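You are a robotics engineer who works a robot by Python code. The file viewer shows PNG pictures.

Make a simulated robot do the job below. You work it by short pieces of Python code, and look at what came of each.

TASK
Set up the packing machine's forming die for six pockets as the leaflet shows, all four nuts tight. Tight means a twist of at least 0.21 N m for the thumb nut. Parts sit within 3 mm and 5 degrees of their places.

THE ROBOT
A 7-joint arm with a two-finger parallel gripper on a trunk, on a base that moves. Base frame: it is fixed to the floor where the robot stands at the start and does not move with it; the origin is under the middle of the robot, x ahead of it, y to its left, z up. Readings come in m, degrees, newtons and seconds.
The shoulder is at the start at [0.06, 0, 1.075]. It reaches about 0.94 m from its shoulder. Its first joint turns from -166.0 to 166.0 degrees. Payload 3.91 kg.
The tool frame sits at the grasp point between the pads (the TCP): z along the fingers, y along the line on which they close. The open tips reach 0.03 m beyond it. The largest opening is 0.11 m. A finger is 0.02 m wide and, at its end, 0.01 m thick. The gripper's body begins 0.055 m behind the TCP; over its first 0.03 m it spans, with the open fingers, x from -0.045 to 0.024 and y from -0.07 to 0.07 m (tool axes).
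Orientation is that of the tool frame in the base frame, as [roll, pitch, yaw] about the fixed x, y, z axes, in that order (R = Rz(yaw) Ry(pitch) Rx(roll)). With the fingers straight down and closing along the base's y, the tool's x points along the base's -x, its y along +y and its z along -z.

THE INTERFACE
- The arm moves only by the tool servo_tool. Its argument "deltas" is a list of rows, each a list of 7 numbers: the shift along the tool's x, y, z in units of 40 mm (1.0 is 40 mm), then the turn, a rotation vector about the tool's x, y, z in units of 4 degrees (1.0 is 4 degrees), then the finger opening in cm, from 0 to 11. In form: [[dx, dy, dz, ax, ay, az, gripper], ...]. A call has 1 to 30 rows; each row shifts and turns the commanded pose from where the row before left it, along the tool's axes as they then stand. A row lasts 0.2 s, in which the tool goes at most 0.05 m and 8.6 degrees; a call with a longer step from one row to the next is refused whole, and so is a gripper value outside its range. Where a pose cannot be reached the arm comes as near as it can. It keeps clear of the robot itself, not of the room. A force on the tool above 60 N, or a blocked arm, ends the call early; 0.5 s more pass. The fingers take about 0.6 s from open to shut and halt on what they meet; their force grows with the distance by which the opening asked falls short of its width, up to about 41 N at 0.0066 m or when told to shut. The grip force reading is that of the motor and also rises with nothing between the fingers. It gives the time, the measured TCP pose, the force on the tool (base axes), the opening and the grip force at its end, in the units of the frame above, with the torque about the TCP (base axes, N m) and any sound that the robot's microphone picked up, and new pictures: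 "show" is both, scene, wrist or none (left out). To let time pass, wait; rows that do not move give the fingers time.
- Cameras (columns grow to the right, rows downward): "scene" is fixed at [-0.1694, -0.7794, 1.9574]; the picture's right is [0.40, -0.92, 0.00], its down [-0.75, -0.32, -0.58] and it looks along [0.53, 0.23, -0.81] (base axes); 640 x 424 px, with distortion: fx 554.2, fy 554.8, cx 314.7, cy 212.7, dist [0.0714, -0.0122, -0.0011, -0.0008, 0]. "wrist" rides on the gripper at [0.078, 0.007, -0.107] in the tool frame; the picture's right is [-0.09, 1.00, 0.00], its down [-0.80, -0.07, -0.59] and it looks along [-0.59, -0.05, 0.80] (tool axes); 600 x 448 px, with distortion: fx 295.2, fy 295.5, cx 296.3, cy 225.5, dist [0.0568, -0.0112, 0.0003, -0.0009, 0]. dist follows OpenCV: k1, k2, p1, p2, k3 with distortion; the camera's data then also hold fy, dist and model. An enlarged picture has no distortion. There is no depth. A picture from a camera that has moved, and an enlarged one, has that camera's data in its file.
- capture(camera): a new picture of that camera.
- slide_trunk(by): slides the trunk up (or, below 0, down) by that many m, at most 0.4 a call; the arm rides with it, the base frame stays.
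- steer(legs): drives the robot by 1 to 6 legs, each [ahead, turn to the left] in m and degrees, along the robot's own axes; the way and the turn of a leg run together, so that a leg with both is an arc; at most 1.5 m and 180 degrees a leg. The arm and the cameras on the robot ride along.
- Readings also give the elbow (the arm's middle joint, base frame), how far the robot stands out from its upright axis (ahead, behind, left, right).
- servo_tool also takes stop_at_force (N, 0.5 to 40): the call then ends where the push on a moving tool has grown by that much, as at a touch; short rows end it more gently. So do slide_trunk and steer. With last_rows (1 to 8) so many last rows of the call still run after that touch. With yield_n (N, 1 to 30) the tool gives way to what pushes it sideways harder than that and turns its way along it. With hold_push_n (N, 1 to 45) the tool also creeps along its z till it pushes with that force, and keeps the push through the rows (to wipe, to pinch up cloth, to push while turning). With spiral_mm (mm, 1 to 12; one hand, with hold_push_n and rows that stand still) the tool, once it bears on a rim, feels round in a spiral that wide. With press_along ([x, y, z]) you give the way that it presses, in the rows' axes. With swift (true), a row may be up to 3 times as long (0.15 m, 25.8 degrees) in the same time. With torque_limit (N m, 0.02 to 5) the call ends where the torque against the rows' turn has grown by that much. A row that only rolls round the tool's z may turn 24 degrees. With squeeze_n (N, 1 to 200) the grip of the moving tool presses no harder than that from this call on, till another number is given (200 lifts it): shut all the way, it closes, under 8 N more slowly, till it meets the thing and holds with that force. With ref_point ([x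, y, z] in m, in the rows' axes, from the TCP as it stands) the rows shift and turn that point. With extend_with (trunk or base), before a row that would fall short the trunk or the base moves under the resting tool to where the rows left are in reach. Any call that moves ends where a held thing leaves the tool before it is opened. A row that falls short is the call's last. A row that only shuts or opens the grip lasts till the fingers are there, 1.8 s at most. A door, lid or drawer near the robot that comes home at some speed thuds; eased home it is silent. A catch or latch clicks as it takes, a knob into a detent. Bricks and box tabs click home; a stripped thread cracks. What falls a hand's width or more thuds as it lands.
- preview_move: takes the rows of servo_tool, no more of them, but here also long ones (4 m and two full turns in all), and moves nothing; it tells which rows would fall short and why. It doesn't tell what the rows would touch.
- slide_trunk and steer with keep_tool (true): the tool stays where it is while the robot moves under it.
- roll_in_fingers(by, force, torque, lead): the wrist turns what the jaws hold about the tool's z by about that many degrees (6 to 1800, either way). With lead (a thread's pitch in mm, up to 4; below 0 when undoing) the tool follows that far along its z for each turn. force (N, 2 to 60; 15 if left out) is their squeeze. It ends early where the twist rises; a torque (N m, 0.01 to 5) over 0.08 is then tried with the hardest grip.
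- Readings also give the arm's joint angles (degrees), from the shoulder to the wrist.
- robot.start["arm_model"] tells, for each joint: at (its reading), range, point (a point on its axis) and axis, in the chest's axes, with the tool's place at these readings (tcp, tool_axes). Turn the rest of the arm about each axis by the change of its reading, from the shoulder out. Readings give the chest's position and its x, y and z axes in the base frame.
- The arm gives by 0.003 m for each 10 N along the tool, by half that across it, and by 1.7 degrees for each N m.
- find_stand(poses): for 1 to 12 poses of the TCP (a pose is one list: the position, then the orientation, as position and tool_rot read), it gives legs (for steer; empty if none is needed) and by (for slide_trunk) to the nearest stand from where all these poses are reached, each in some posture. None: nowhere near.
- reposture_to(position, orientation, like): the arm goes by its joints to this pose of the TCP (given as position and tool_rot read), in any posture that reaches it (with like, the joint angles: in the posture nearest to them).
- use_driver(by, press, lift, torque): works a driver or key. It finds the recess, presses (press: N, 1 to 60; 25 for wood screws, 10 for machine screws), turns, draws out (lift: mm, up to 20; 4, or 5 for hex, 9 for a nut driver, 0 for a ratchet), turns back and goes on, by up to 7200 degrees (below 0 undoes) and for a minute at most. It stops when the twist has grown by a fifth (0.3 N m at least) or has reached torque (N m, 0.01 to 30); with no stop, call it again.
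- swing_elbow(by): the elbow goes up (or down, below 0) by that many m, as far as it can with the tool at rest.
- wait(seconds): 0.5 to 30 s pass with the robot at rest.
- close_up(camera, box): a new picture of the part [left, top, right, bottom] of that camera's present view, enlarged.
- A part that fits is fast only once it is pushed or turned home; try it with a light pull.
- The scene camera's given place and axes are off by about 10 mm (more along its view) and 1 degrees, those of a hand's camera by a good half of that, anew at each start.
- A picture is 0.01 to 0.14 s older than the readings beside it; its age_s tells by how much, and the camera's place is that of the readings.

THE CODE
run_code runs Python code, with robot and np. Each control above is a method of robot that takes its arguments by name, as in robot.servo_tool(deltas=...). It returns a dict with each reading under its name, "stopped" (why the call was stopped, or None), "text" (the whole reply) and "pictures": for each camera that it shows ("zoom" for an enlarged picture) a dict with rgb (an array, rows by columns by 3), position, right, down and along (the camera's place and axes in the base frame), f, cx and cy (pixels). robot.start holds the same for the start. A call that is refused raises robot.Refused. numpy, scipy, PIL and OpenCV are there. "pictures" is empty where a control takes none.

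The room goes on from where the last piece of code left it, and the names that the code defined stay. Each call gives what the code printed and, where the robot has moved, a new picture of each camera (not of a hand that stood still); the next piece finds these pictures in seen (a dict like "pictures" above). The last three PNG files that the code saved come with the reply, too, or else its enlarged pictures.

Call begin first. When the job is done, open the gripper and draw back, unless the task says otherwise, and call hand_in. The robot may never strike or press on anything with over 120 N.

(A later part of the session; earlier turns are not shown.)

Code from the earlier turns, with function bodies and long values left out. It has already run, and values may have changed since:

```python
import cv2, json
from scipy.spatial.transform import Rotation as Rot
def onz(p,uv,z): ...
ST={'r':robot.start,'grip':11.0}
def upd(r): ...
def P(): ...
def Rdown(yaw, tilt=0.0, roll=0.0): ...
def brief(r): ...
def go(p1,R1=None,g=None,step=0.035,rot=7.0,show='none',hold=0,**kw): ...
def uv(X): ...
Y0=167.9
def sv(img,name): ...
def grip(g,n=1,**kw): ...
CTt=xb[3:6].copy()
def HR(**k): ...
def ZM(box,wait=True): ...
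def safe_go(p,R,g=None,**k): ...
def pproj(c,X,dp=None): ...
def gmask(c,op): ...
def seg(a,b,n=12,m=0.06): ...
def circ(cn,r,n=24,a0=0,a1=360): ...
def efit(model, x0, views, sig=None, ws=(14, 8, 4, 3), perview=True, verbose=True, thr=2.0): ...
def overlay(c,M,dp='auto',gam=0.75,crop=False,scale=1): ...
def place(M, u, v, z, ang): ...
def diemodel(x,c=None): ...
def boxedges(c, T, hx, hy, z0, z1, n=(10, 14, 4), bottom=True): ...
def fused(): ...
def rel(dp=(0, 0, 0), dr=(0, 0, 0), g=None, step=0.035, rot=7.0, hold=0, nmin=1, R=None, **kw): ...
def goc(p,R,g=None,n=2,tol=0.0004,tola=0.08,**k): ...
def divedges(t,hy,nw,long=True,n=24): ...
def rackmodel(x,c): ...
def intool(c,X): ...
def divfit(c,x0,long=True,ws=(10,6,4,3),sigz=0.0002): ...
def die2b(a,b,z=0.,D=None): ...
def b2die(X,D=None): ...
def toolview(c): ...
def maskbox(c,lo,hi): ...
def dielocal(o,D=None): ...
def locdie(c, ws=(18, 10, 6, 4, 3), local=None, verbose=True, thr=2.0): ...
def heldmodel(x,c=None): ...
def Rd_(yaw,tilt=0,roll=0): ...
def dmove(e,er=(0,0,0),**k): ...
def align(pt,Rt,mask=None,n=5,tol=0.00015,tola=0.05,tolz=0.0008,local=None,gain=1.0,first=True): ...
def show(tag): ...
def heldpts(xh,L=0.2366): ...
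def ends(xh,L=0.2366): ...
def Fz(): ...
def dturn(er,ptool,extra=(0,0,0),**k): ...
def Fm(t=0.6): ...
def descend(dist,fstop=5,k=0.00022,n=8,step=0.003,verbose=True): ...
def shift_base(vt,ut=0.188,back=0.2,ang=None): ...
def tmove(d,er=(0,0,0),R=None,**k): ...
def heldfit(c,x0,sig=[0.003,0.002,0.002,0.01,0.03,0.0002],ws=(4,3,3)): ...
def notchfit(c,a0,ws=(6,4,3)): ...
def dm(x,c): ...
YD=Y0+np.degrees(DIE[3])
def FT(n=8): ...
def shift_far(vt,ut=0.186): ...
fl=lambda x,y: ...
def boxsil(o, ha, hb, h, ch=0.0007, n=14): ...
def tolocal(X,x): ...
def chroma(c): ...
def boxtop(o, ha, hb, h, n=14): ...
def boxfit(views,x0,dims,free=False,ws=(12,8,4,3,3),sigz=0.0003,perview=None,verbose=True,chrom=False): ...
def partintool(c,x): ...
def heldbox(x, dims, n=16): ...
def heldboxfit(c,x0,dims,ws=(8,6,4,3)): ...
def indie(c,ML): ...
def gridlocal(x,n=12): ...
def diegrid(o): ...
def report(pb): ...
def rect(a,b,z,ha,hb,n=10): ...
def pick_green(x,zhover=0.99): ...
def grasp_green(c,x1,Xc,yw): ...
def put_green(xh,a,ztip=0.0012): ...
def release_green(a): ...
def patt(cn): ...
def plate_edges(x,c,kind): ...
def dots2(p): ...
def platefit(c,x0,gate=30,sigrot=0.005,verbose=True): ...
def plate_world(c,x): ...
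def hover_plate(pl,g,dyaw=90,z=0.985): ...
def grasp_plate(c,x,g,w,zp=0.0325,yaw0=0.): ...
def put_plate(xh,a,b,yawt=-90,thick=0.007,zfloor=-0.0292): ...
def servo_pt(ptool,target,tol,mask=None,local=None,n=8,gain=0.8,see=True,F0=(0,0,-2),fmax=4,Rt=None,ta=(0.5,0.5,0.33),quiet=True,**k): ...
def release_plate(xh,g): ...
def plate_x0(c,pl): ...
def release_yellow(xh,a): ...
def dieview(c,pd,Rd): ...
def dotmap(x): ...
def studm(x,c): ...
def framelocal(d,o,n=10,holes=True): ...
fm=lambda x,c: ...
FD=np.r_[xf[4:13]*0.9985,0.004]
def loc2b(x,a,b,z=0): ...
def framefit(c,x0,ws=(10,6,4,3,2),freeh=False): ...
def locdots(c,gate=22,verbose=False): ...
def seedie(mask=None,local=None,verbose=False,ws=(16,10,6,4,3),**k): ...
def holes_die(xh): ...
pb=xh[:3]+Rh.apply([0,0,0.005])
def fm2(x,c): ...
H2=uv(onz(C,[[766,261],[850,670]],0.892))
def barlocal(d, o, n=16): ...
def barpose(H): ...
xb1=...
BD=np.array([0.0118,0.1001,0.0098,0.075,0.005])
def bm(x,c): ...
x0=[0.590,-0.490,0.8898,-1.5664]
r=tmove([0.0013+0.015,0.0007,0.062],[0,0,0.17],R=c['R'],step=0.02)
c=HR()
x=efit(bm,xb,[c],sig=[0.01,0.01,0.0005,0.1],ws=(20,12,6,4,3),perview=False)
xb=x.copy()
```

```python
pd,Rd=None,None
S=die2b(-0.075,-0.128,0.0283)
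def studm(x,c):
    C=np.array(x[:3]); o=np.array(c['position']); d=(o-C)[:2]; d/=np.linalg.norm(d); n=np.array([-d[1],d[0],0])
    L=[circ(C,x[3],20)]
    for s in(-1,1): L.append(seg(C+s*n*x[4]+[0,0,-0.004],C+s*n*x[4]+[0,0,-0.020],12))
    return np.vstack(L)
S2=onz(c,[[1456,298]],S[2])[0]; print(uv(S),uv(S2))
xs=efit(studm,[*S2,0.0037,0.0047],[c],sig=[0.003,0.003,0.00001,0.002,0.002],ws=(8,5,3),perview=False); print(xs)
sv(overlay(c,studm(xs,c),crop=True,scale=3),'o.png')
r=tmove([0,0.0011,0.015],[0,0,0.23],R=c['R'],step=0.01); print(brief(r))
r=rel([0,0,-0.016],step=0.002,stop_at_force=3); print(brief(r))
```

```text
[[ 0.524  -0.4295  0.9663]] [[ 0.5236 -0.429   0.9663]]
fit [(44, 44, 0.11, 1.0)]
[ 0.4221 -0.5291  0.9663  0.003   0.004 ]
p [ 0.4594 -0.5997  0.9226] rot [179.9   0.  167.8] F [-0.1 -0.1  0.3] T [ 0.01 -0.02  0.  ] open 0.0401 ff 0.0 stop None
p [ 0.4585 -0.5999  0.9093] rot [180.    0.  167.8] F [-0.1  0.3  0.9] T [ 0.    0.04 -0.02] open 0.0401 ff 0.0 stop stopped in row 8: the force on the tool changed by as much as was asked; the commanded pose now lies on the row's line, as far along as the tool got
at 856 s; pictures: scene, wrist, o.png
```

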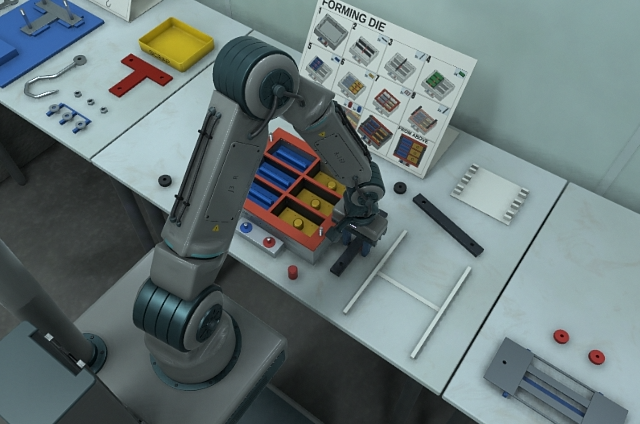

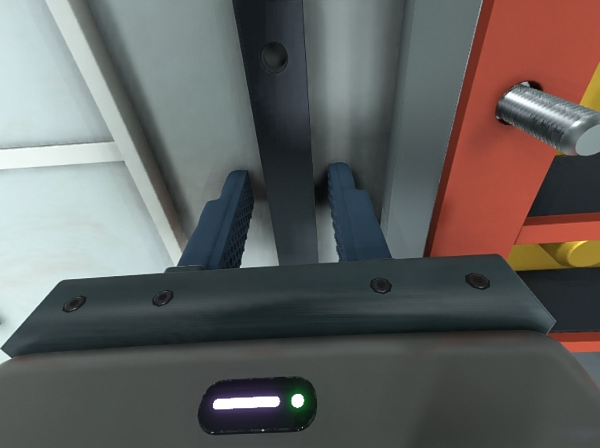

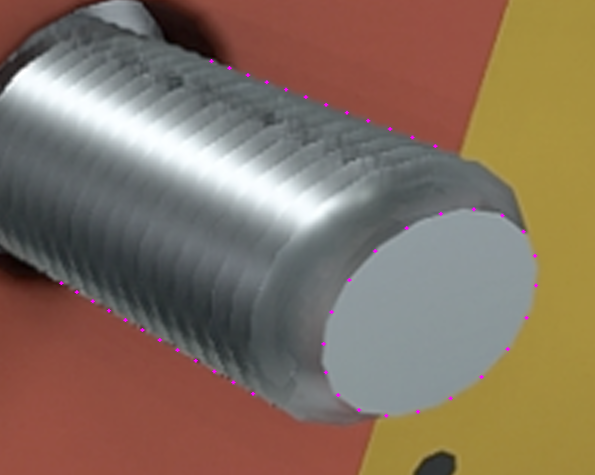

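```python
r=rel([0,0,0.002]); print(brief(r))
r=grip(0,1,squeeze_n=200); print(brief(r))
r=upd(robot.wait(seconds=0.5)); print(brief(r))
c1=HR(); c1['op']=ST['r']['opening']
r=rel([0,0,0.012],step=0.004); r=upd(robot.wait(seconds=1)); print(brief(r))
c=HR(); c['op']=ST['r']['opening']
def btm(x,c):
    # bar in tool frame: x = centre(3), rotvec(3); local b -> tool x
    R=Rot.from_rotvec(x[3:6])*Rot.from_matrix(np.array([[0,1,0],[1,0,0],[0,0,-1.]]))
    o=R.inv().apply(CTt-x[:3]); M=barlocal(BD,o); return np.c_[R.apply(M[:,:3])+x[:3],R.apply(M[:,3:])]
for cc in (c1,c):
    t=toolview(cc)
    xt=efit(btm,[-0.015,0,0.021,0,0,0],[t],sig=[0.005,0.002,0.003,0.001,0.03,0.02],ws=(14,8,4,3),perview=False); print(xt[:3]*1000,np.degrees(xt[3:]))
sv(overlay(t,btm(xt,t),gam=0.6),'o.png')
```

```text
p [ 0.459  -0.6023  0.9101] rot [180.    0.  167.9] F [ 0.4 -0.4  0.8] T [ 0.01 -0.01 -0.01] open 0.0401 ff 0.1 stop None
p [ 0.4591 -0.6007  0.9128] rot [180.    0.  167.9] F [0.5 0.5 0.3] T [-0.02 -0.01  0.05] open 0.0235 ff 41.1 stop None
p [ 0.4592 -0.6006  0.9128] rot [180.    0.1 167.9] F [-0.3 -0.3  0.9] T [0.05 0.2  0.01] open 0.0235 ff 40.9 stop None
p [ 0.4595 -0.5994  0.9233] rot [180.    0.  167.9] F [ 0.1  0.8 -2. ] T [ 0.03  0.03 -0.03] open 0.0235 ff 41.1 stop None
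fit [(45, 120, 0.27, 0.89)]
[-15.2312   0.1871  20.0687] [ 0.0008  0.6831 -0.193 ]
fit [(45, 120, 0.17, 0.89)]
[-15.1187   0.2054  19.9763] [ 0.0022  0.366  -0.2291]
at 860 s; pictures: scene, wrist, o.png
```

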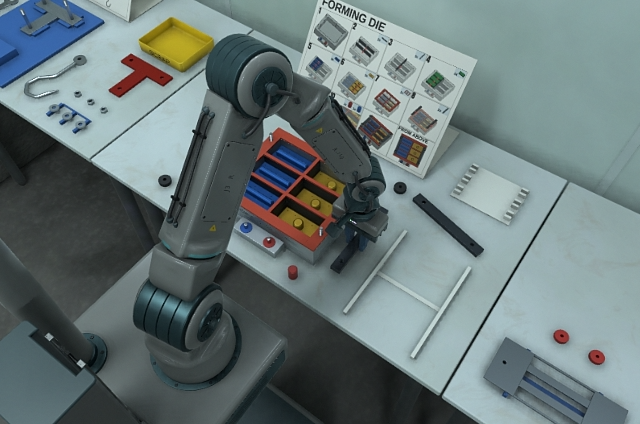

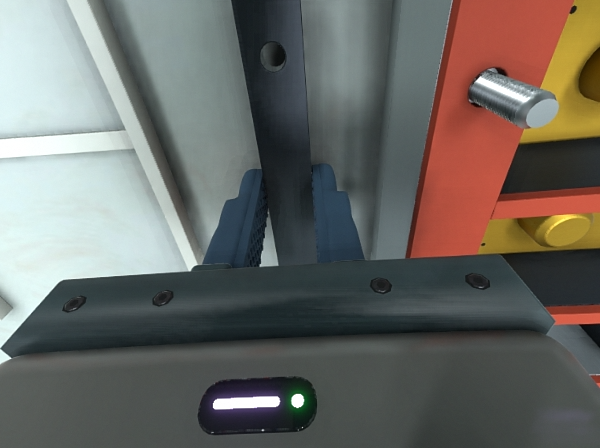

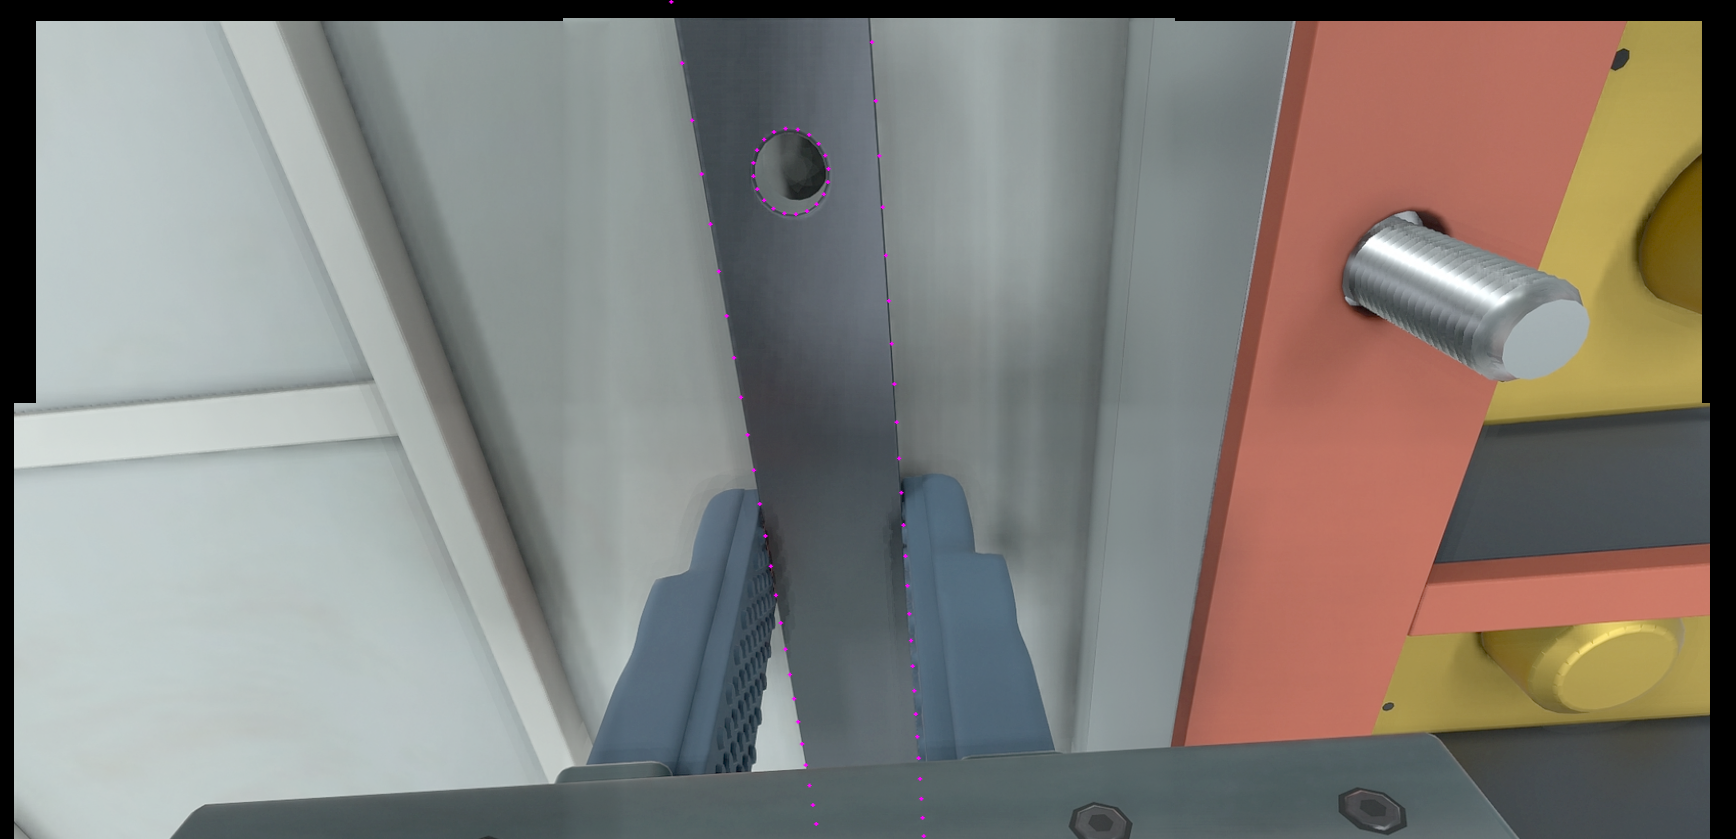

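```python
XT=xt.copy()
print(FD)
r=rel([0,0,1.022-P()[2]],step=0.015); print(brief(r))
r=safe_go(die2b(-0.015,-0.128,0.084),Rdown(YD),step=0.015); r=upd(robot.wait(seconds=0.5)); print(brief(r))
pd,Rd=seedie(None,'dots',True)
sv(ST['c']['rgb'],'o.png')
```

```text
[0.1188 0.1399 0.0951 0.1141 0.004  0.033  0.0749 0.128  0.0048 0.0046]
p [ 0.459  -0.6006  1.0225] rot [180.    0.  167.8] F [ 0.1  0.4 -2. ] T [-0.01  0.06 -0.02] open 0.0235 ff 40.5 stop None
p [ 0.4822 -0.5414  1.0226] rot [179.4   0.  168.3] F [-0.1  0.2 -1.2] T [0.01 0.02 0.01] open 0.0235 ff 40.5 stop None
 dots (16, 0.05) off [0.14 0.78 0.3 ] [-0.03 -0.05 -0.04] tool [ -14.52 -127.46   84.29] [ 179.37    0.08 -179.88]
at 865 s; pictures: scene, wrist, o.png
```

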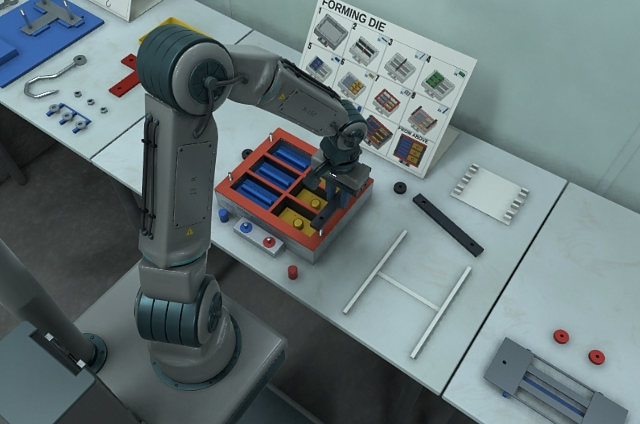

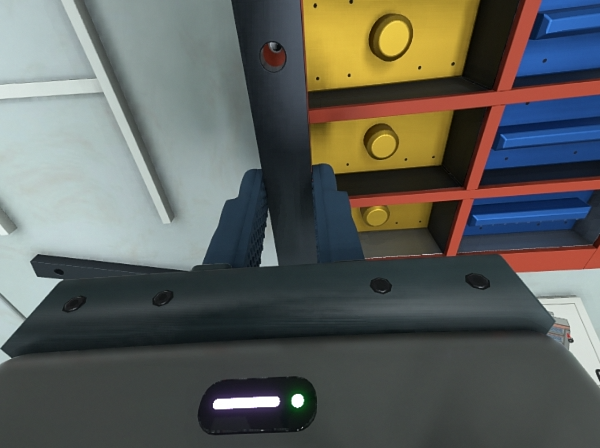

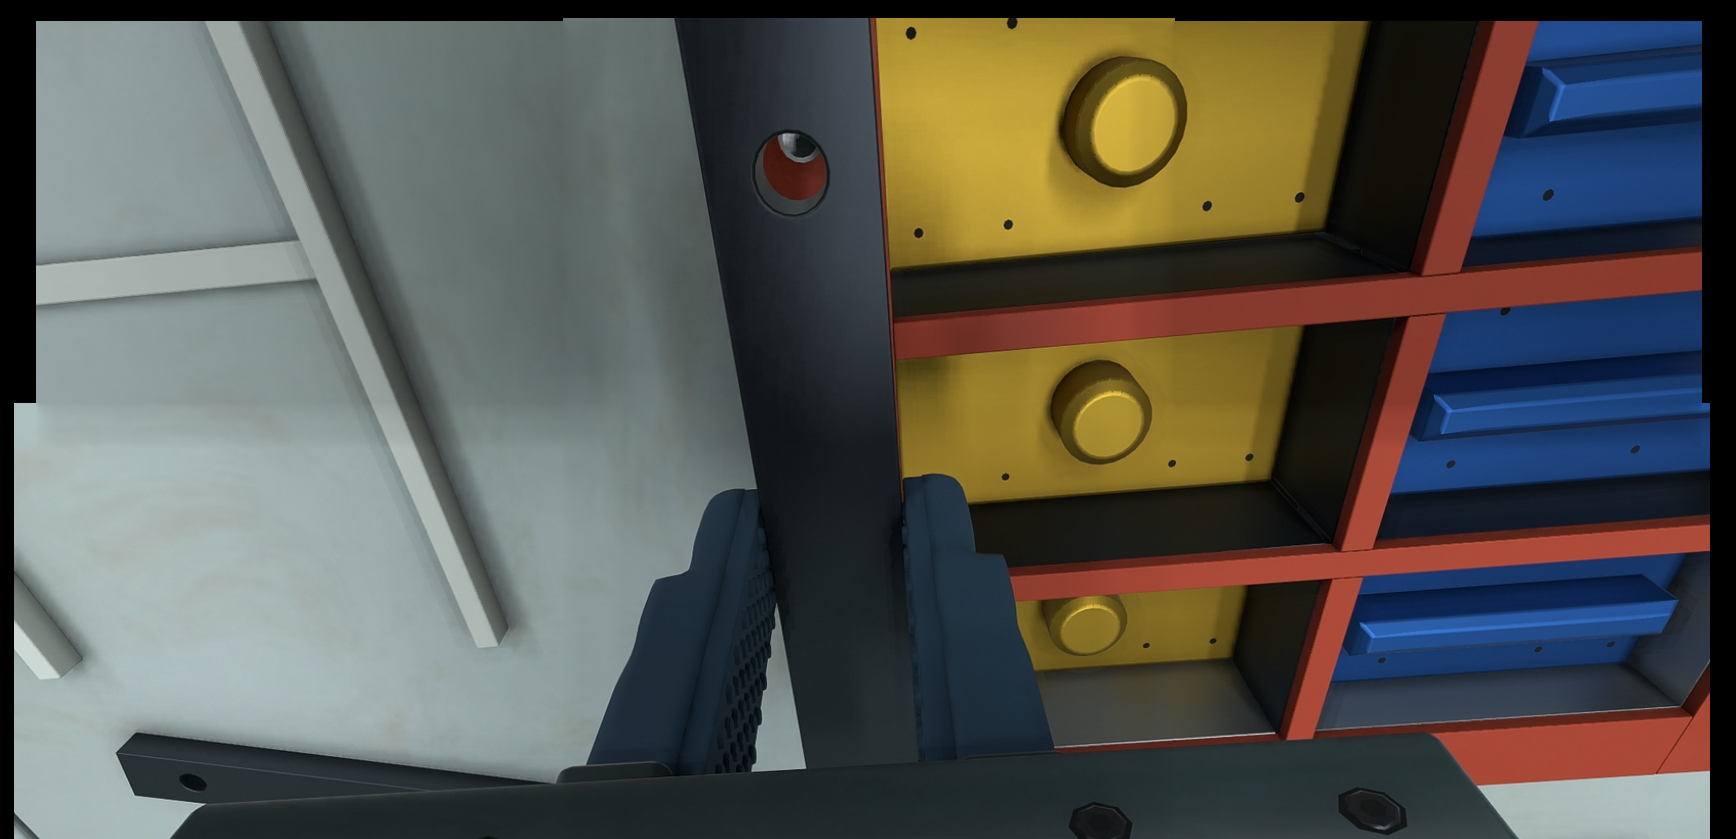

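```python
def barsetup(XT):
    Rb=Rot.from_rotvec(XT[3:6]*[0,0.5,1]); pb=XT[:3]+Rb.apply([0,0,0.012]); return Rb,pb,Rd_(180)*Rb.inv()
def barrep():
    out=[]
    for s in(1,-1): out.append(np.round((ST['pd']+ST['Rd'].apply(pb+Rb.apply([s*0.075,0,0])))*1000,2))
    print('holes(bottom)',*out,'F',ST['r']['contact_force'])
Rb,pb,Rt=barsetup(XT)
ok=servo_pt(pb,[0,-0.128,0.0325],[0.0004,0.0004,0.001],local='dots',Rt=Rt,ta=(0.5,0.5,0.33),see=False,n=8,quiet=False); barrep()
sv(ST['c']['rgb'],'o.png')
```

```text
0 err [ -0.61  -1.12 -19.84] rot [-0.63 -0.11 -0.36] F [0.0, 0.2, -1.7] off [0.1 0.8 0.3]
1 err [0.19 1.14 0.63] rot [ 0.49 -0.09  0.14] F [-1.5, 0.2, -1.6] off [-0.3 -0.2 -0.1]
2 err [ 0.66  0.11 -0.25] rot [ 0.48 -0.08  0.13] F [0.1, -0.3, -1.7] off [ 0.4 -0.9 -0.2]
3 err [-0.2  -0.56  0.29] rot [ 0.5  -0.07  0.14] F [0.0, -0.7, -1.2] off [ 0.1 -0.9 -0.4]
4 err [-0.12  0.71  0.46] rot [ 0.49 -0.09  0.14] F [0.0, 0.6, -2.0] off [ 0.1 -0.7  0.5]
5 err [-0.42 -0.78 -0.02] rot [ 0.5  -0.07  0.14] F [-0.1, -0.7, -1.6] off [ 0.5 -0.3  0.1]
6 err [-0.19  0.51  0.47] rot [ 0.49 -0.1   0.14] F [-1.0, 0.3, -1.3] off [0.4 0.4 0.7]
7 err [-0.32  0.32 -0.33] rot [ 0.49 -0.07  0.13] F [-0.5, 0.4, -1.7] off [ 0.6 -0.2 -0.2]
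holes(bottom) [ -74.68 -128.14   32.92] [  75.32 -128.49   32.73] F [-0.5, 0.4, -1.7]
at 873 s; pictures: scene, wrist, o.png
```

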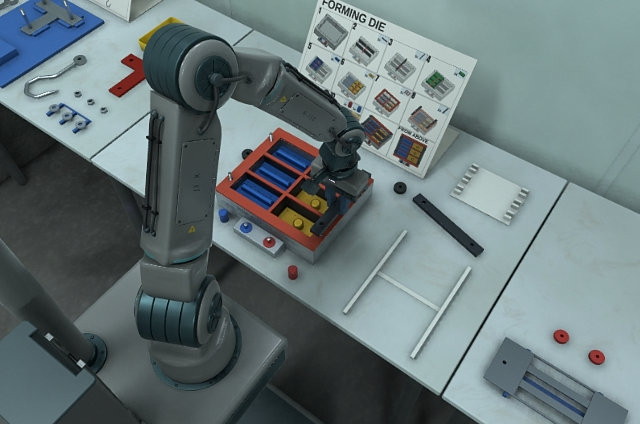

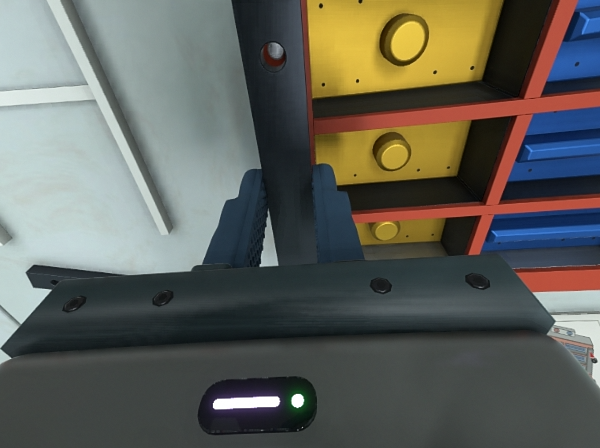

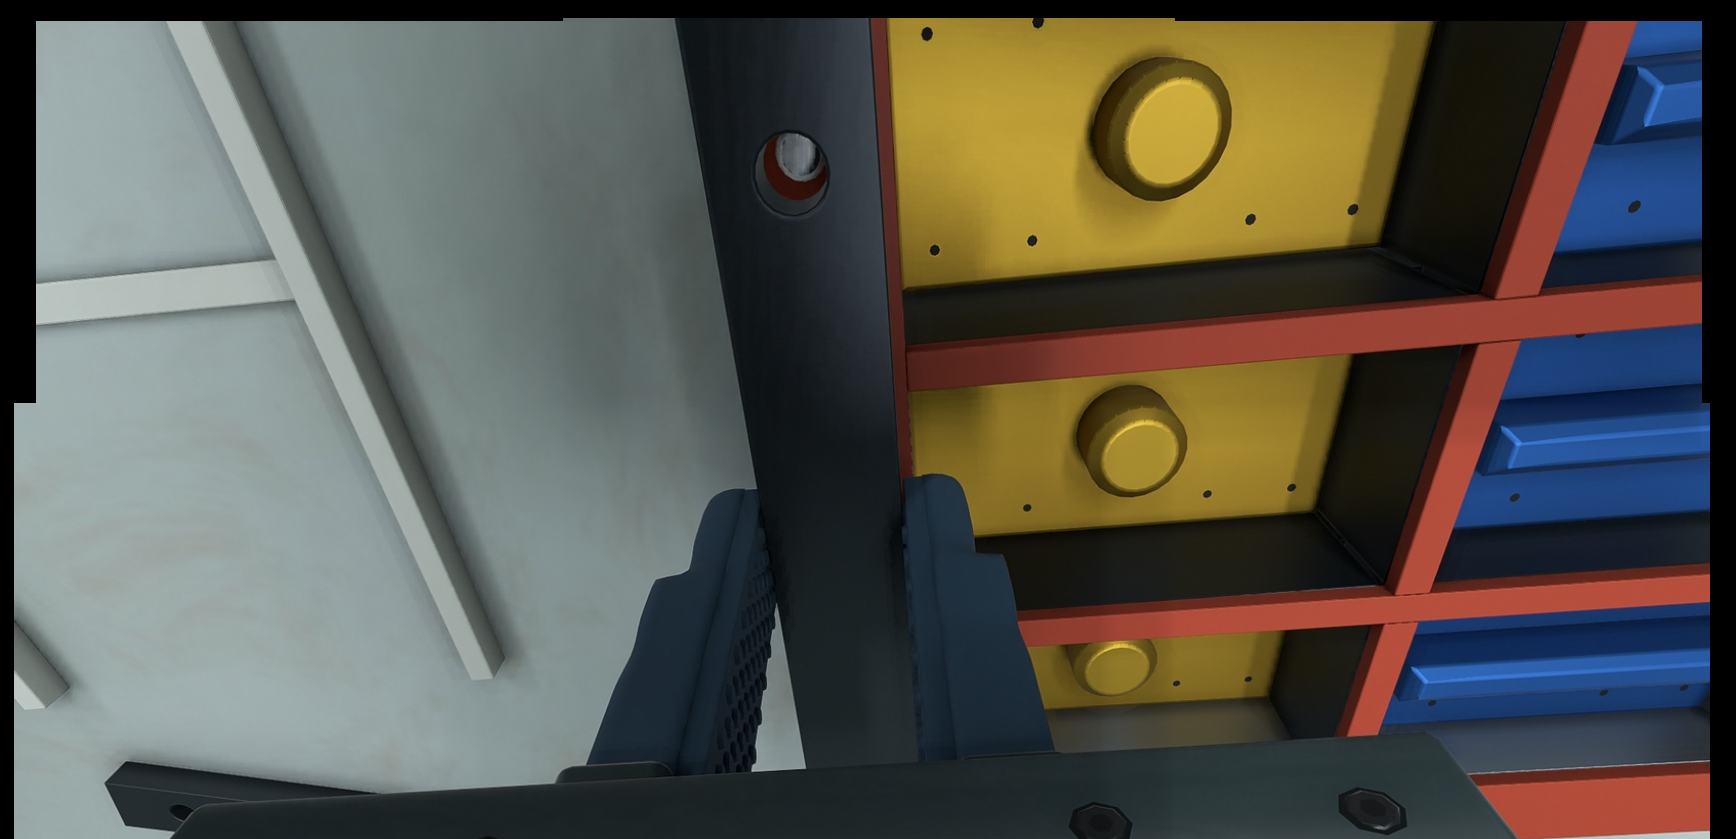

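```python
def holecheck(sa,sb,name='o.png'):
    z=ZM([233,15,313,95]); t=toolview(z); v=dieview(z,ST['pd'],ST['Rd'])
    im=(255*(z['rgb']/255.)**0.6).astype(np.uint8)
    hc=XT[:3]+Rb.apply([0.075,0,0])
    for M,cam,col in((circ(hc,0.005,30),t,(255,0,255)),(circ(hc+[0,0,0.012],0.005,30),t,(0,255,255)),(circ([sa*0.075,sb*0.128,0.0283],0.003,20),v,(0,255,0)),(circ([sa*0.075,sb*0.128,0.0273],0.004,20),v,(255,255,0))):
        for a in pproj(cam,M[:,:3]): cv2.circle(im,(int(a[0]*16),int(a[1]*16)),20,col,-1,cv2.LINE_AA,4)
    sv(cv2.resize(im,None,fx=2,fy=2),name)
holecheck(-1,-1)
```

```text
at 873 s; pictures: scene, wrist, o.png
```

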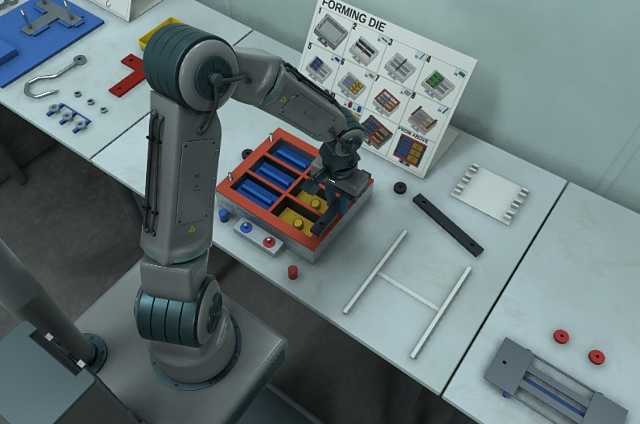

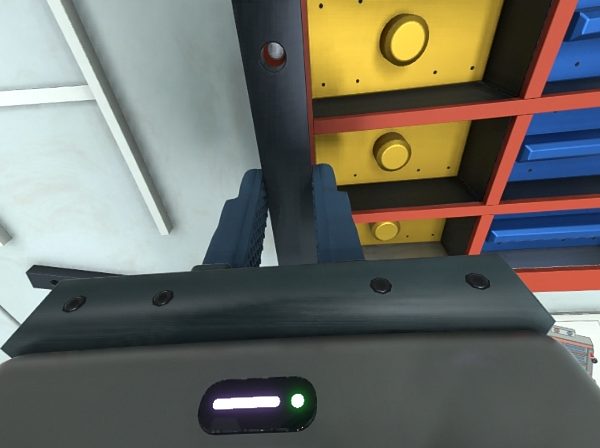

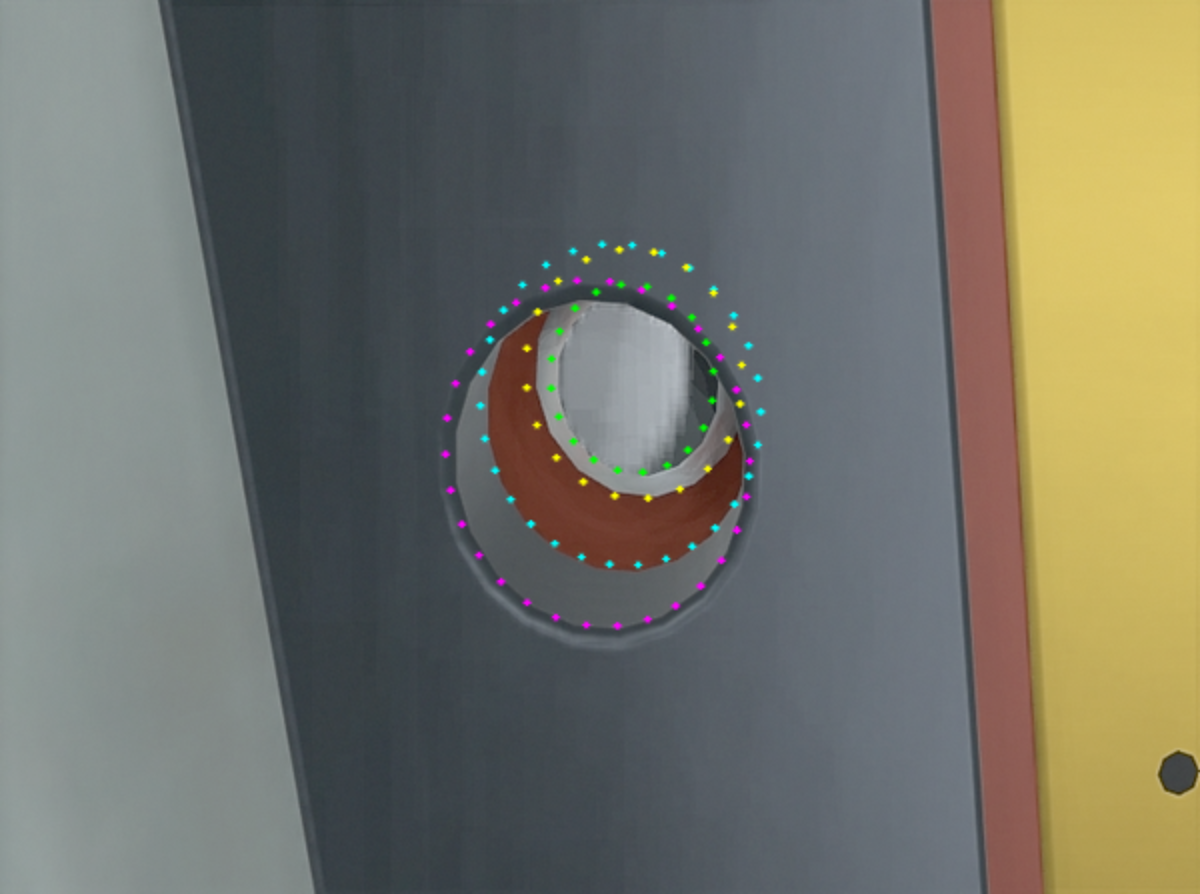

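```python
r=dmove([-0.0003,0.0002,-0.012],step=0.002,stop_at_force=4); print(brief(r))
seedie(None,'dots',True); barrep(); holecheck(-1,-1)
```

```text
p [ 0.4817 -0.5424  0.9889] rot [-179.5    0.   167.8] F [ 0.1  0.3 -1.3] T [-0.01  0.    0.02] open 0.0235 ff 41.2 stop None
 dots (13, 0.1) off [ 0.24 -0.48 -0.08] [-0.05 -0.03 -0.03] tool [ -15.18 -127.8    52.64] [-179.5     0.1   179.65]
holes(bottom) [ -75.04 -127.81   20.8 ] [  74.96 -128.12   20.58] F [0.8, 0.1, -2.1]
at 876 s; pictures: scene, wrist, o.png
```

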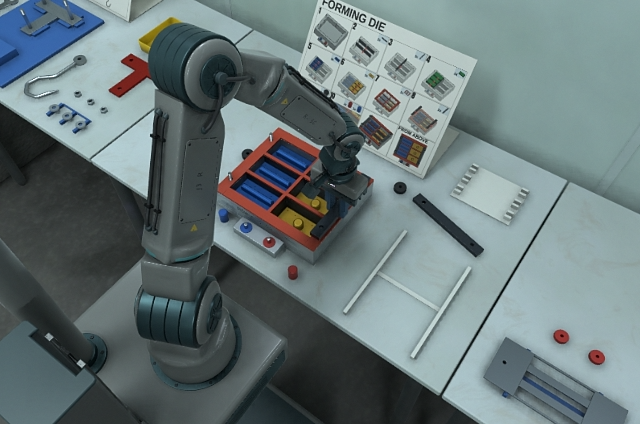

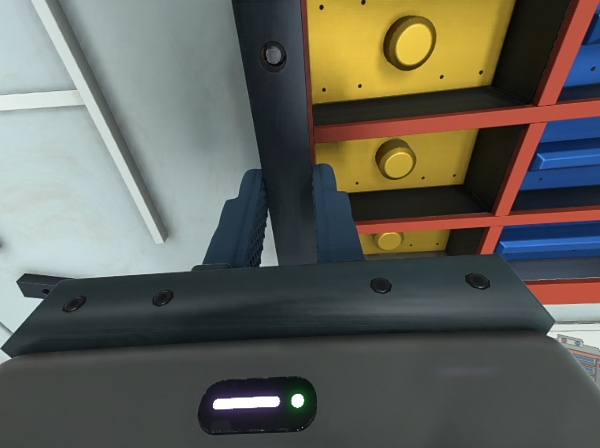

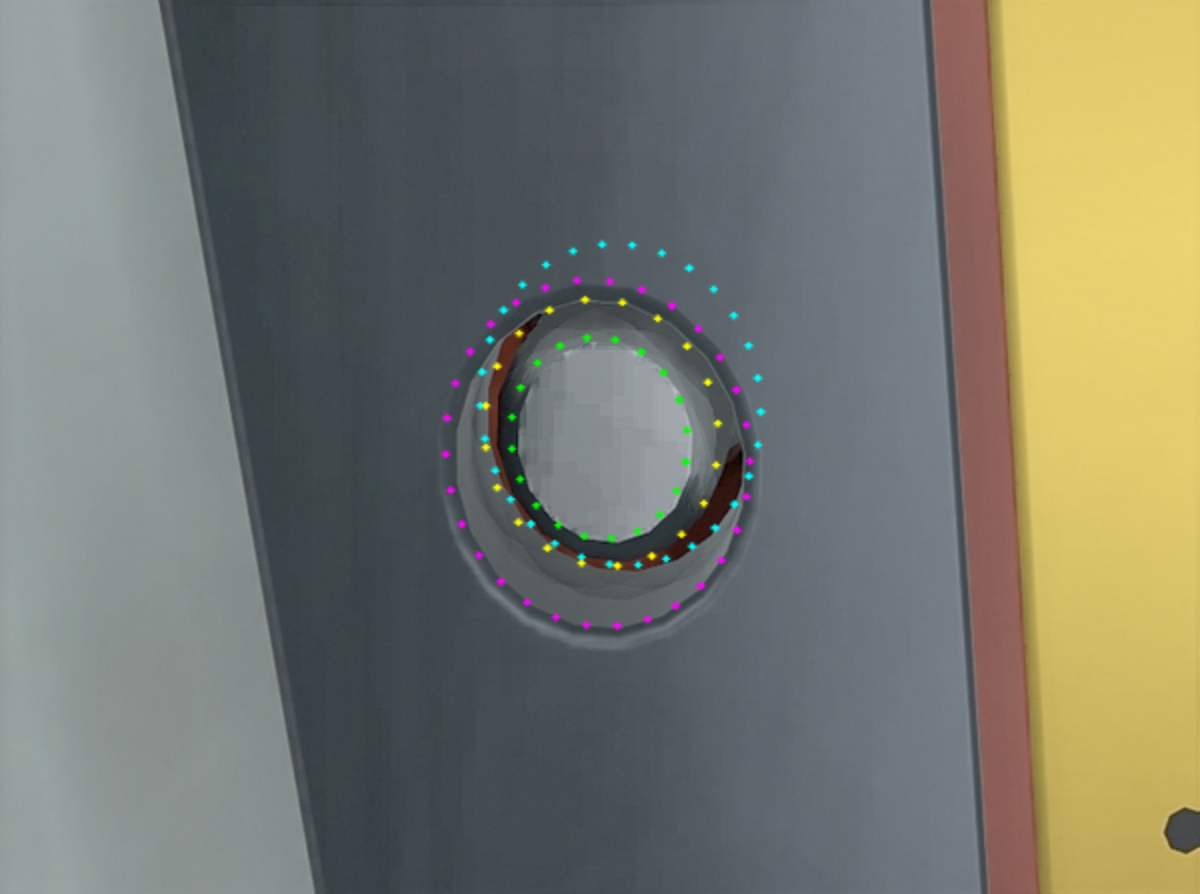

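```python
r=dmove([0,0,-0.019],step=0.002,stop_at_force=4); print(brief(r))
seedie(None,'dots',True); barrep()
```

```text
p [ 0.4811 -0.5421  0.9764] rot [-179.5    0.   167.8] F [ 0.5 -0.6 -1.9] T [0.01 0.02 0.01] open 0.0235 ff 41.6 stop stopped in row 10: the force on the tool changed by as much as was asked; the commanded pose now lies on the row's line, as far along as the tool got
 dots (9, 0.05) off [ 0.01 -1.05  0.23] [-0.07 -0.1   0.  ] tool [ -15.35 -127.92   38.36] [-179.44    0.1   179.64]
holes(bottom) [ -75.21 -127.95    6.52] [  74.79 -128.29    6.29] F [0.1, 0.5, -1.5]
at 879 s; pictures: scene, wrist, 2536_zoom.png, 2537_zoom.png, 2538_zoom.png
```

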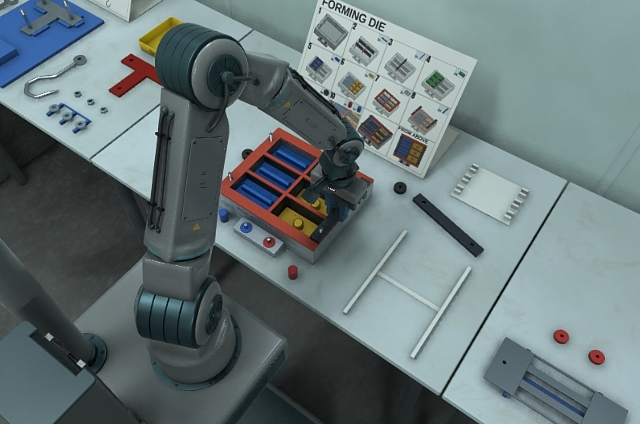

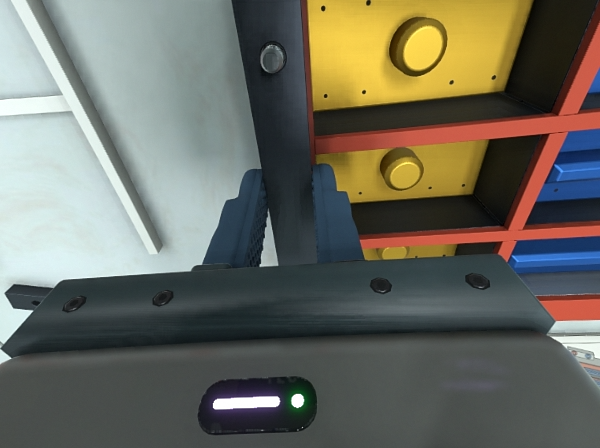

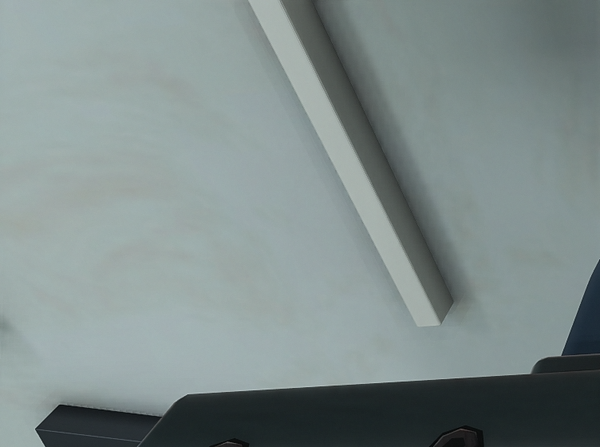

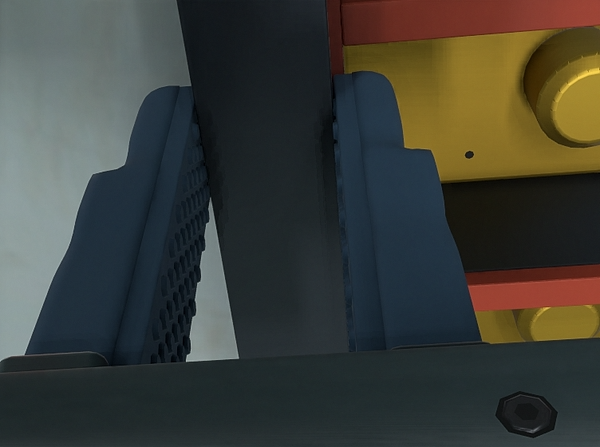

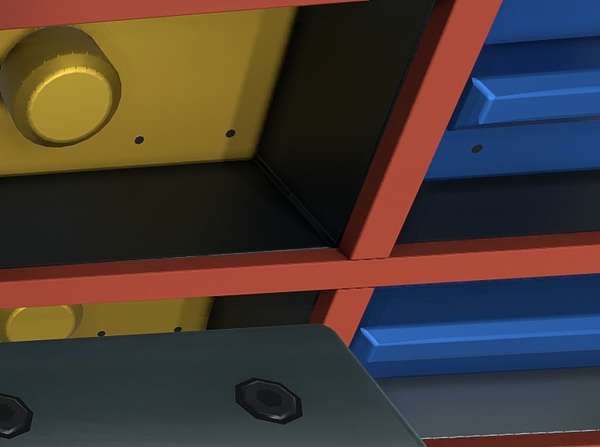

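```python
r=dmove([0,0,-0.0012],step=0.002); print(brief(r))
seedie(None,'dots',True); barrep()
r=grip(3.4,3); print(brief(r), r['text'][-200:])
r=rel([0,0,0.075],step=0.015); print(brief(r))
seedie(None,'dots',True)
def bdm(x,c):
    R=Rot.from_rotvec(x[3:6])*Rot.from_euler('z',90,degrees=True); o=R.inv().apply(c['position']-x[:3]); M=barlocal(BD2,o); return np.c_[R.apply(M[:,:3])+x[:3],R.apply(M[:,3:])]
BD2=BD.copy(); BD2[2]=0.012
v=ST['v']; xd=efit(bdm,[0,-0.128,0.017,0,0,0],[v],sig=[0.002,0.002,0.003,0.001,0.02,0.02],perview=False); print(xd[:3]*1000,np.degrees(xd[3:]))
sv(overlay(v,bdm(xd,v),gam=0.6),'o.png')
```

```text
p [ 0.4813 -0.542   0.9762] rot [-179.6    0.1  167.8] F [-1.2  1.1  1. ] T [ 0.03 -0.23 -0.03] open 0.0235 ff 41.1 stop None
 dots (10, 0.06) off [0.41 0.37 0.71] [-0.09 -0.12  0.05] tool [ -15.47 -127.85   37.95] [-179.51    0.25  179.67]
holes(bottom) [ -75.25 -127.87    5.95] [  74.75 -128.13    6.12] F [-0.9, 1.3, 1.9]
p [ 0.4805 -0.5414  0.9742] rot [-179.6    0.2  167.8] F [0.8 0.2 0.8] T [-0.03 -0.04  0.  ] open 0.0344 ff 0.1 stop None heading: [0.0349, -0.4138, -11.9]
stands out: [0.524, 0.258, 0.258, 0.258]
chest position: [0.0323, -0.4118, 1.1274]
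chest axes: [[0.9787, -0.2051, 0.0], [0.2051, 0.9787, -0.0001], [0.0, 0.0001, 1.0]]
p [ 0.4831 -0.5432  1.0493] rot [-179.6    0.3  167.8] F [-0.1 -0.4 -0.2] T [-0.02 -0.01 -0.01] open 0.0344 ff 0.0 stop None
 dots (17, 0.04) off [ 0.77 -0.42  0.17] [-0.03 -0.07  0.  ] tool [ -13.5  -128.17  110.99] [-179.57    0.3   179.71]
fit [(109, 120, 0.23, 0.83)]
[  -0.2021 -127.9915   18.4298] [-0.0034  1.0581 -0.229 ]
at 883 s; pictures: scene, wrist, o.png
```

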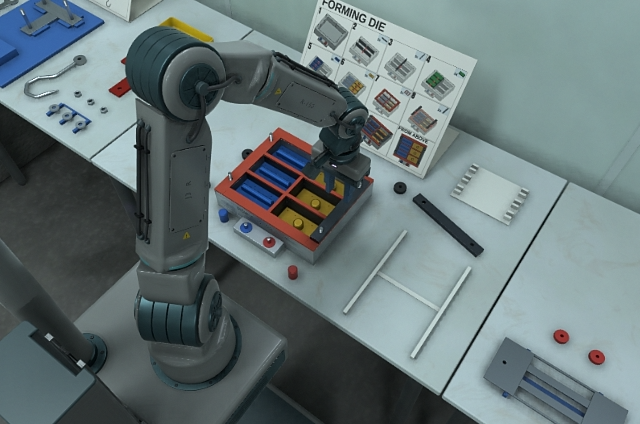

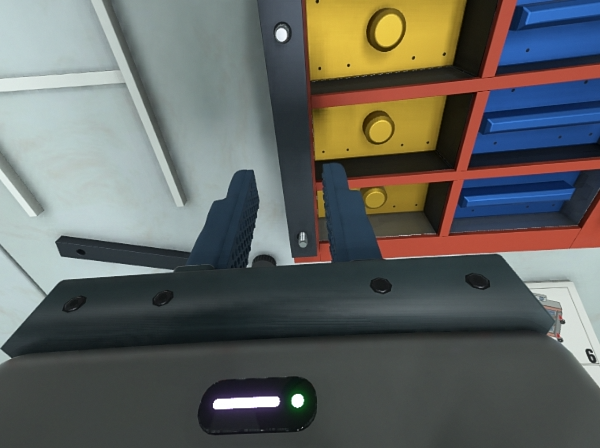

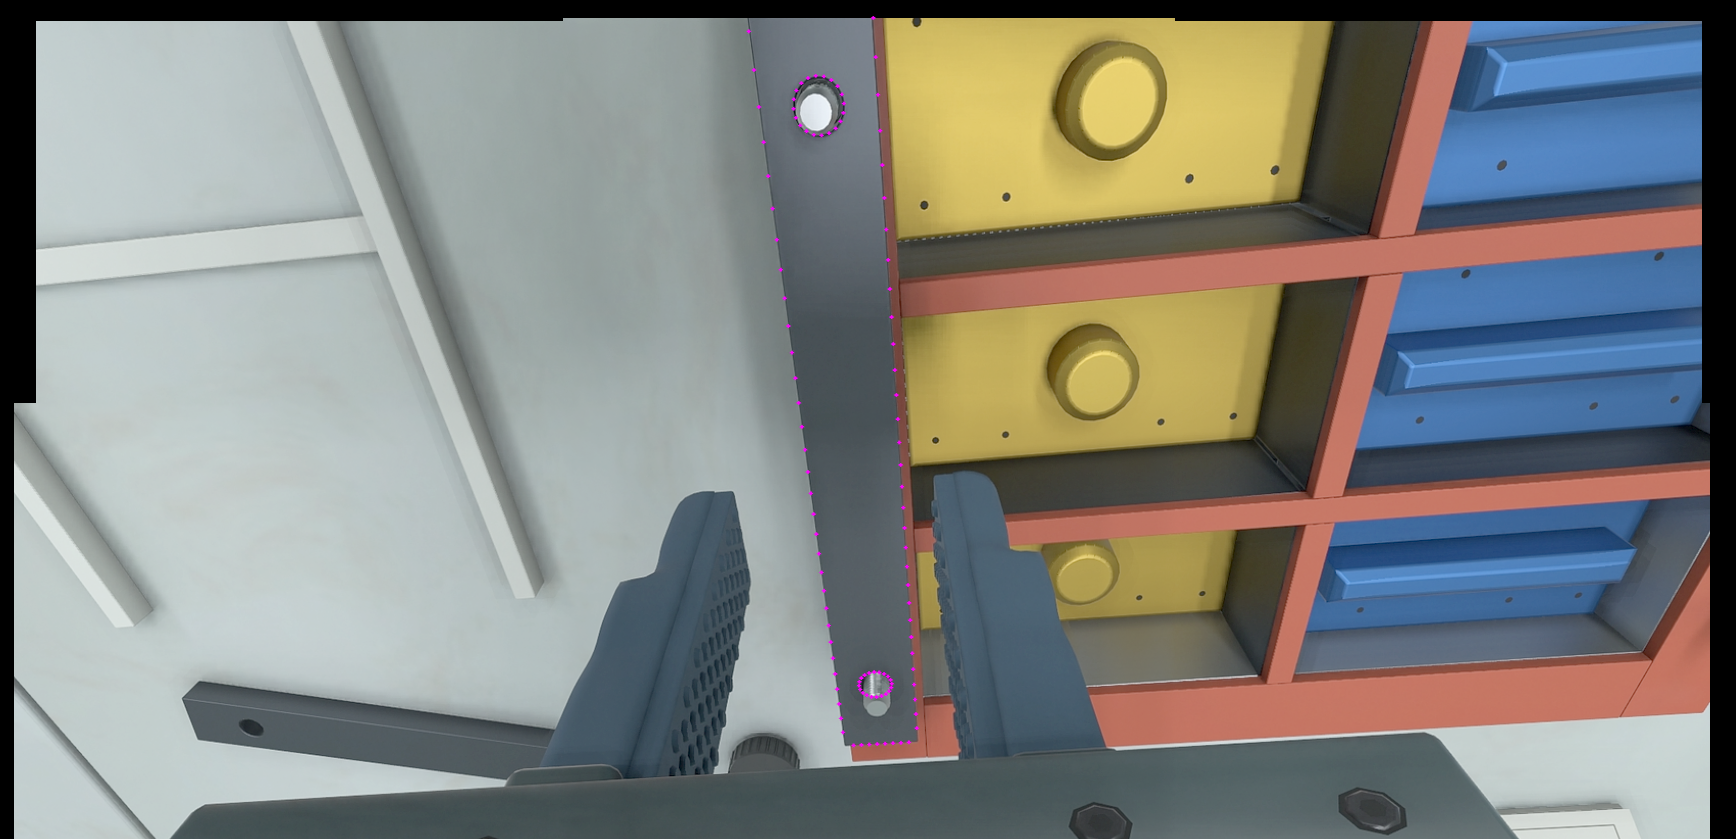

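```python
xb=np.array(barpose(H2)); print(xb,np.degrees(xb[3]))
pt=loc2b(xb,0,-0.015); pt[2]=1.0
r=safe_go(pt+[0,0,0.04],Rdown(Y0+75),g=4.0,step=0.03); r=go(pt,step=0.02); print(brief(r), r['joints'] if 'joints' in r else r.keys())
c=HR(); c['op']=ST['r']['opening']
x=efit(bm,xb,[c],sig=[0.01,0.01,0.0005,0.1],ws=(20,12,6,4,3),perview=False)
print(x,np.degrees(x[3])); xb=x.copy()
sv(overlay(c,bm(x,c),gam=0.6),'o.png'); print(partintool(c,x))
```

```text
[ 0.7471 -0.6264  0.892  -0.2612] -14.966618533533127
p [ 0.5926 -0.783   1.0001] rot [-179.7   -0.1 -117.1] F [-0.1  0.3  0. ] T [ 0.01 -0.02  0.01] open 0.0403 ff 0.0 stop None dict_keys(['stopped', 'text', 't', 'position', 'tool_rot', 'contact_force', 'torque', 'opening', 'finger_force', 'joint angles', 'elbow', "joints allow a turn about the tool's z of", 'trunk travel left (down, up)', 'robot x, y, heading', 'stands out', 'chest position', 'chest axes', 'pictures'])
fit [(103, 120, 0.56, 0.81)]
[ 0.7483 -0.6255  0.8906 -0.2636] -15.105022363725856
(array([-0.0166, -0.0003,  0.1105]), np.float64(0.11594162000306807))
at 887 s; pictures: scene, wrist, o.png
```

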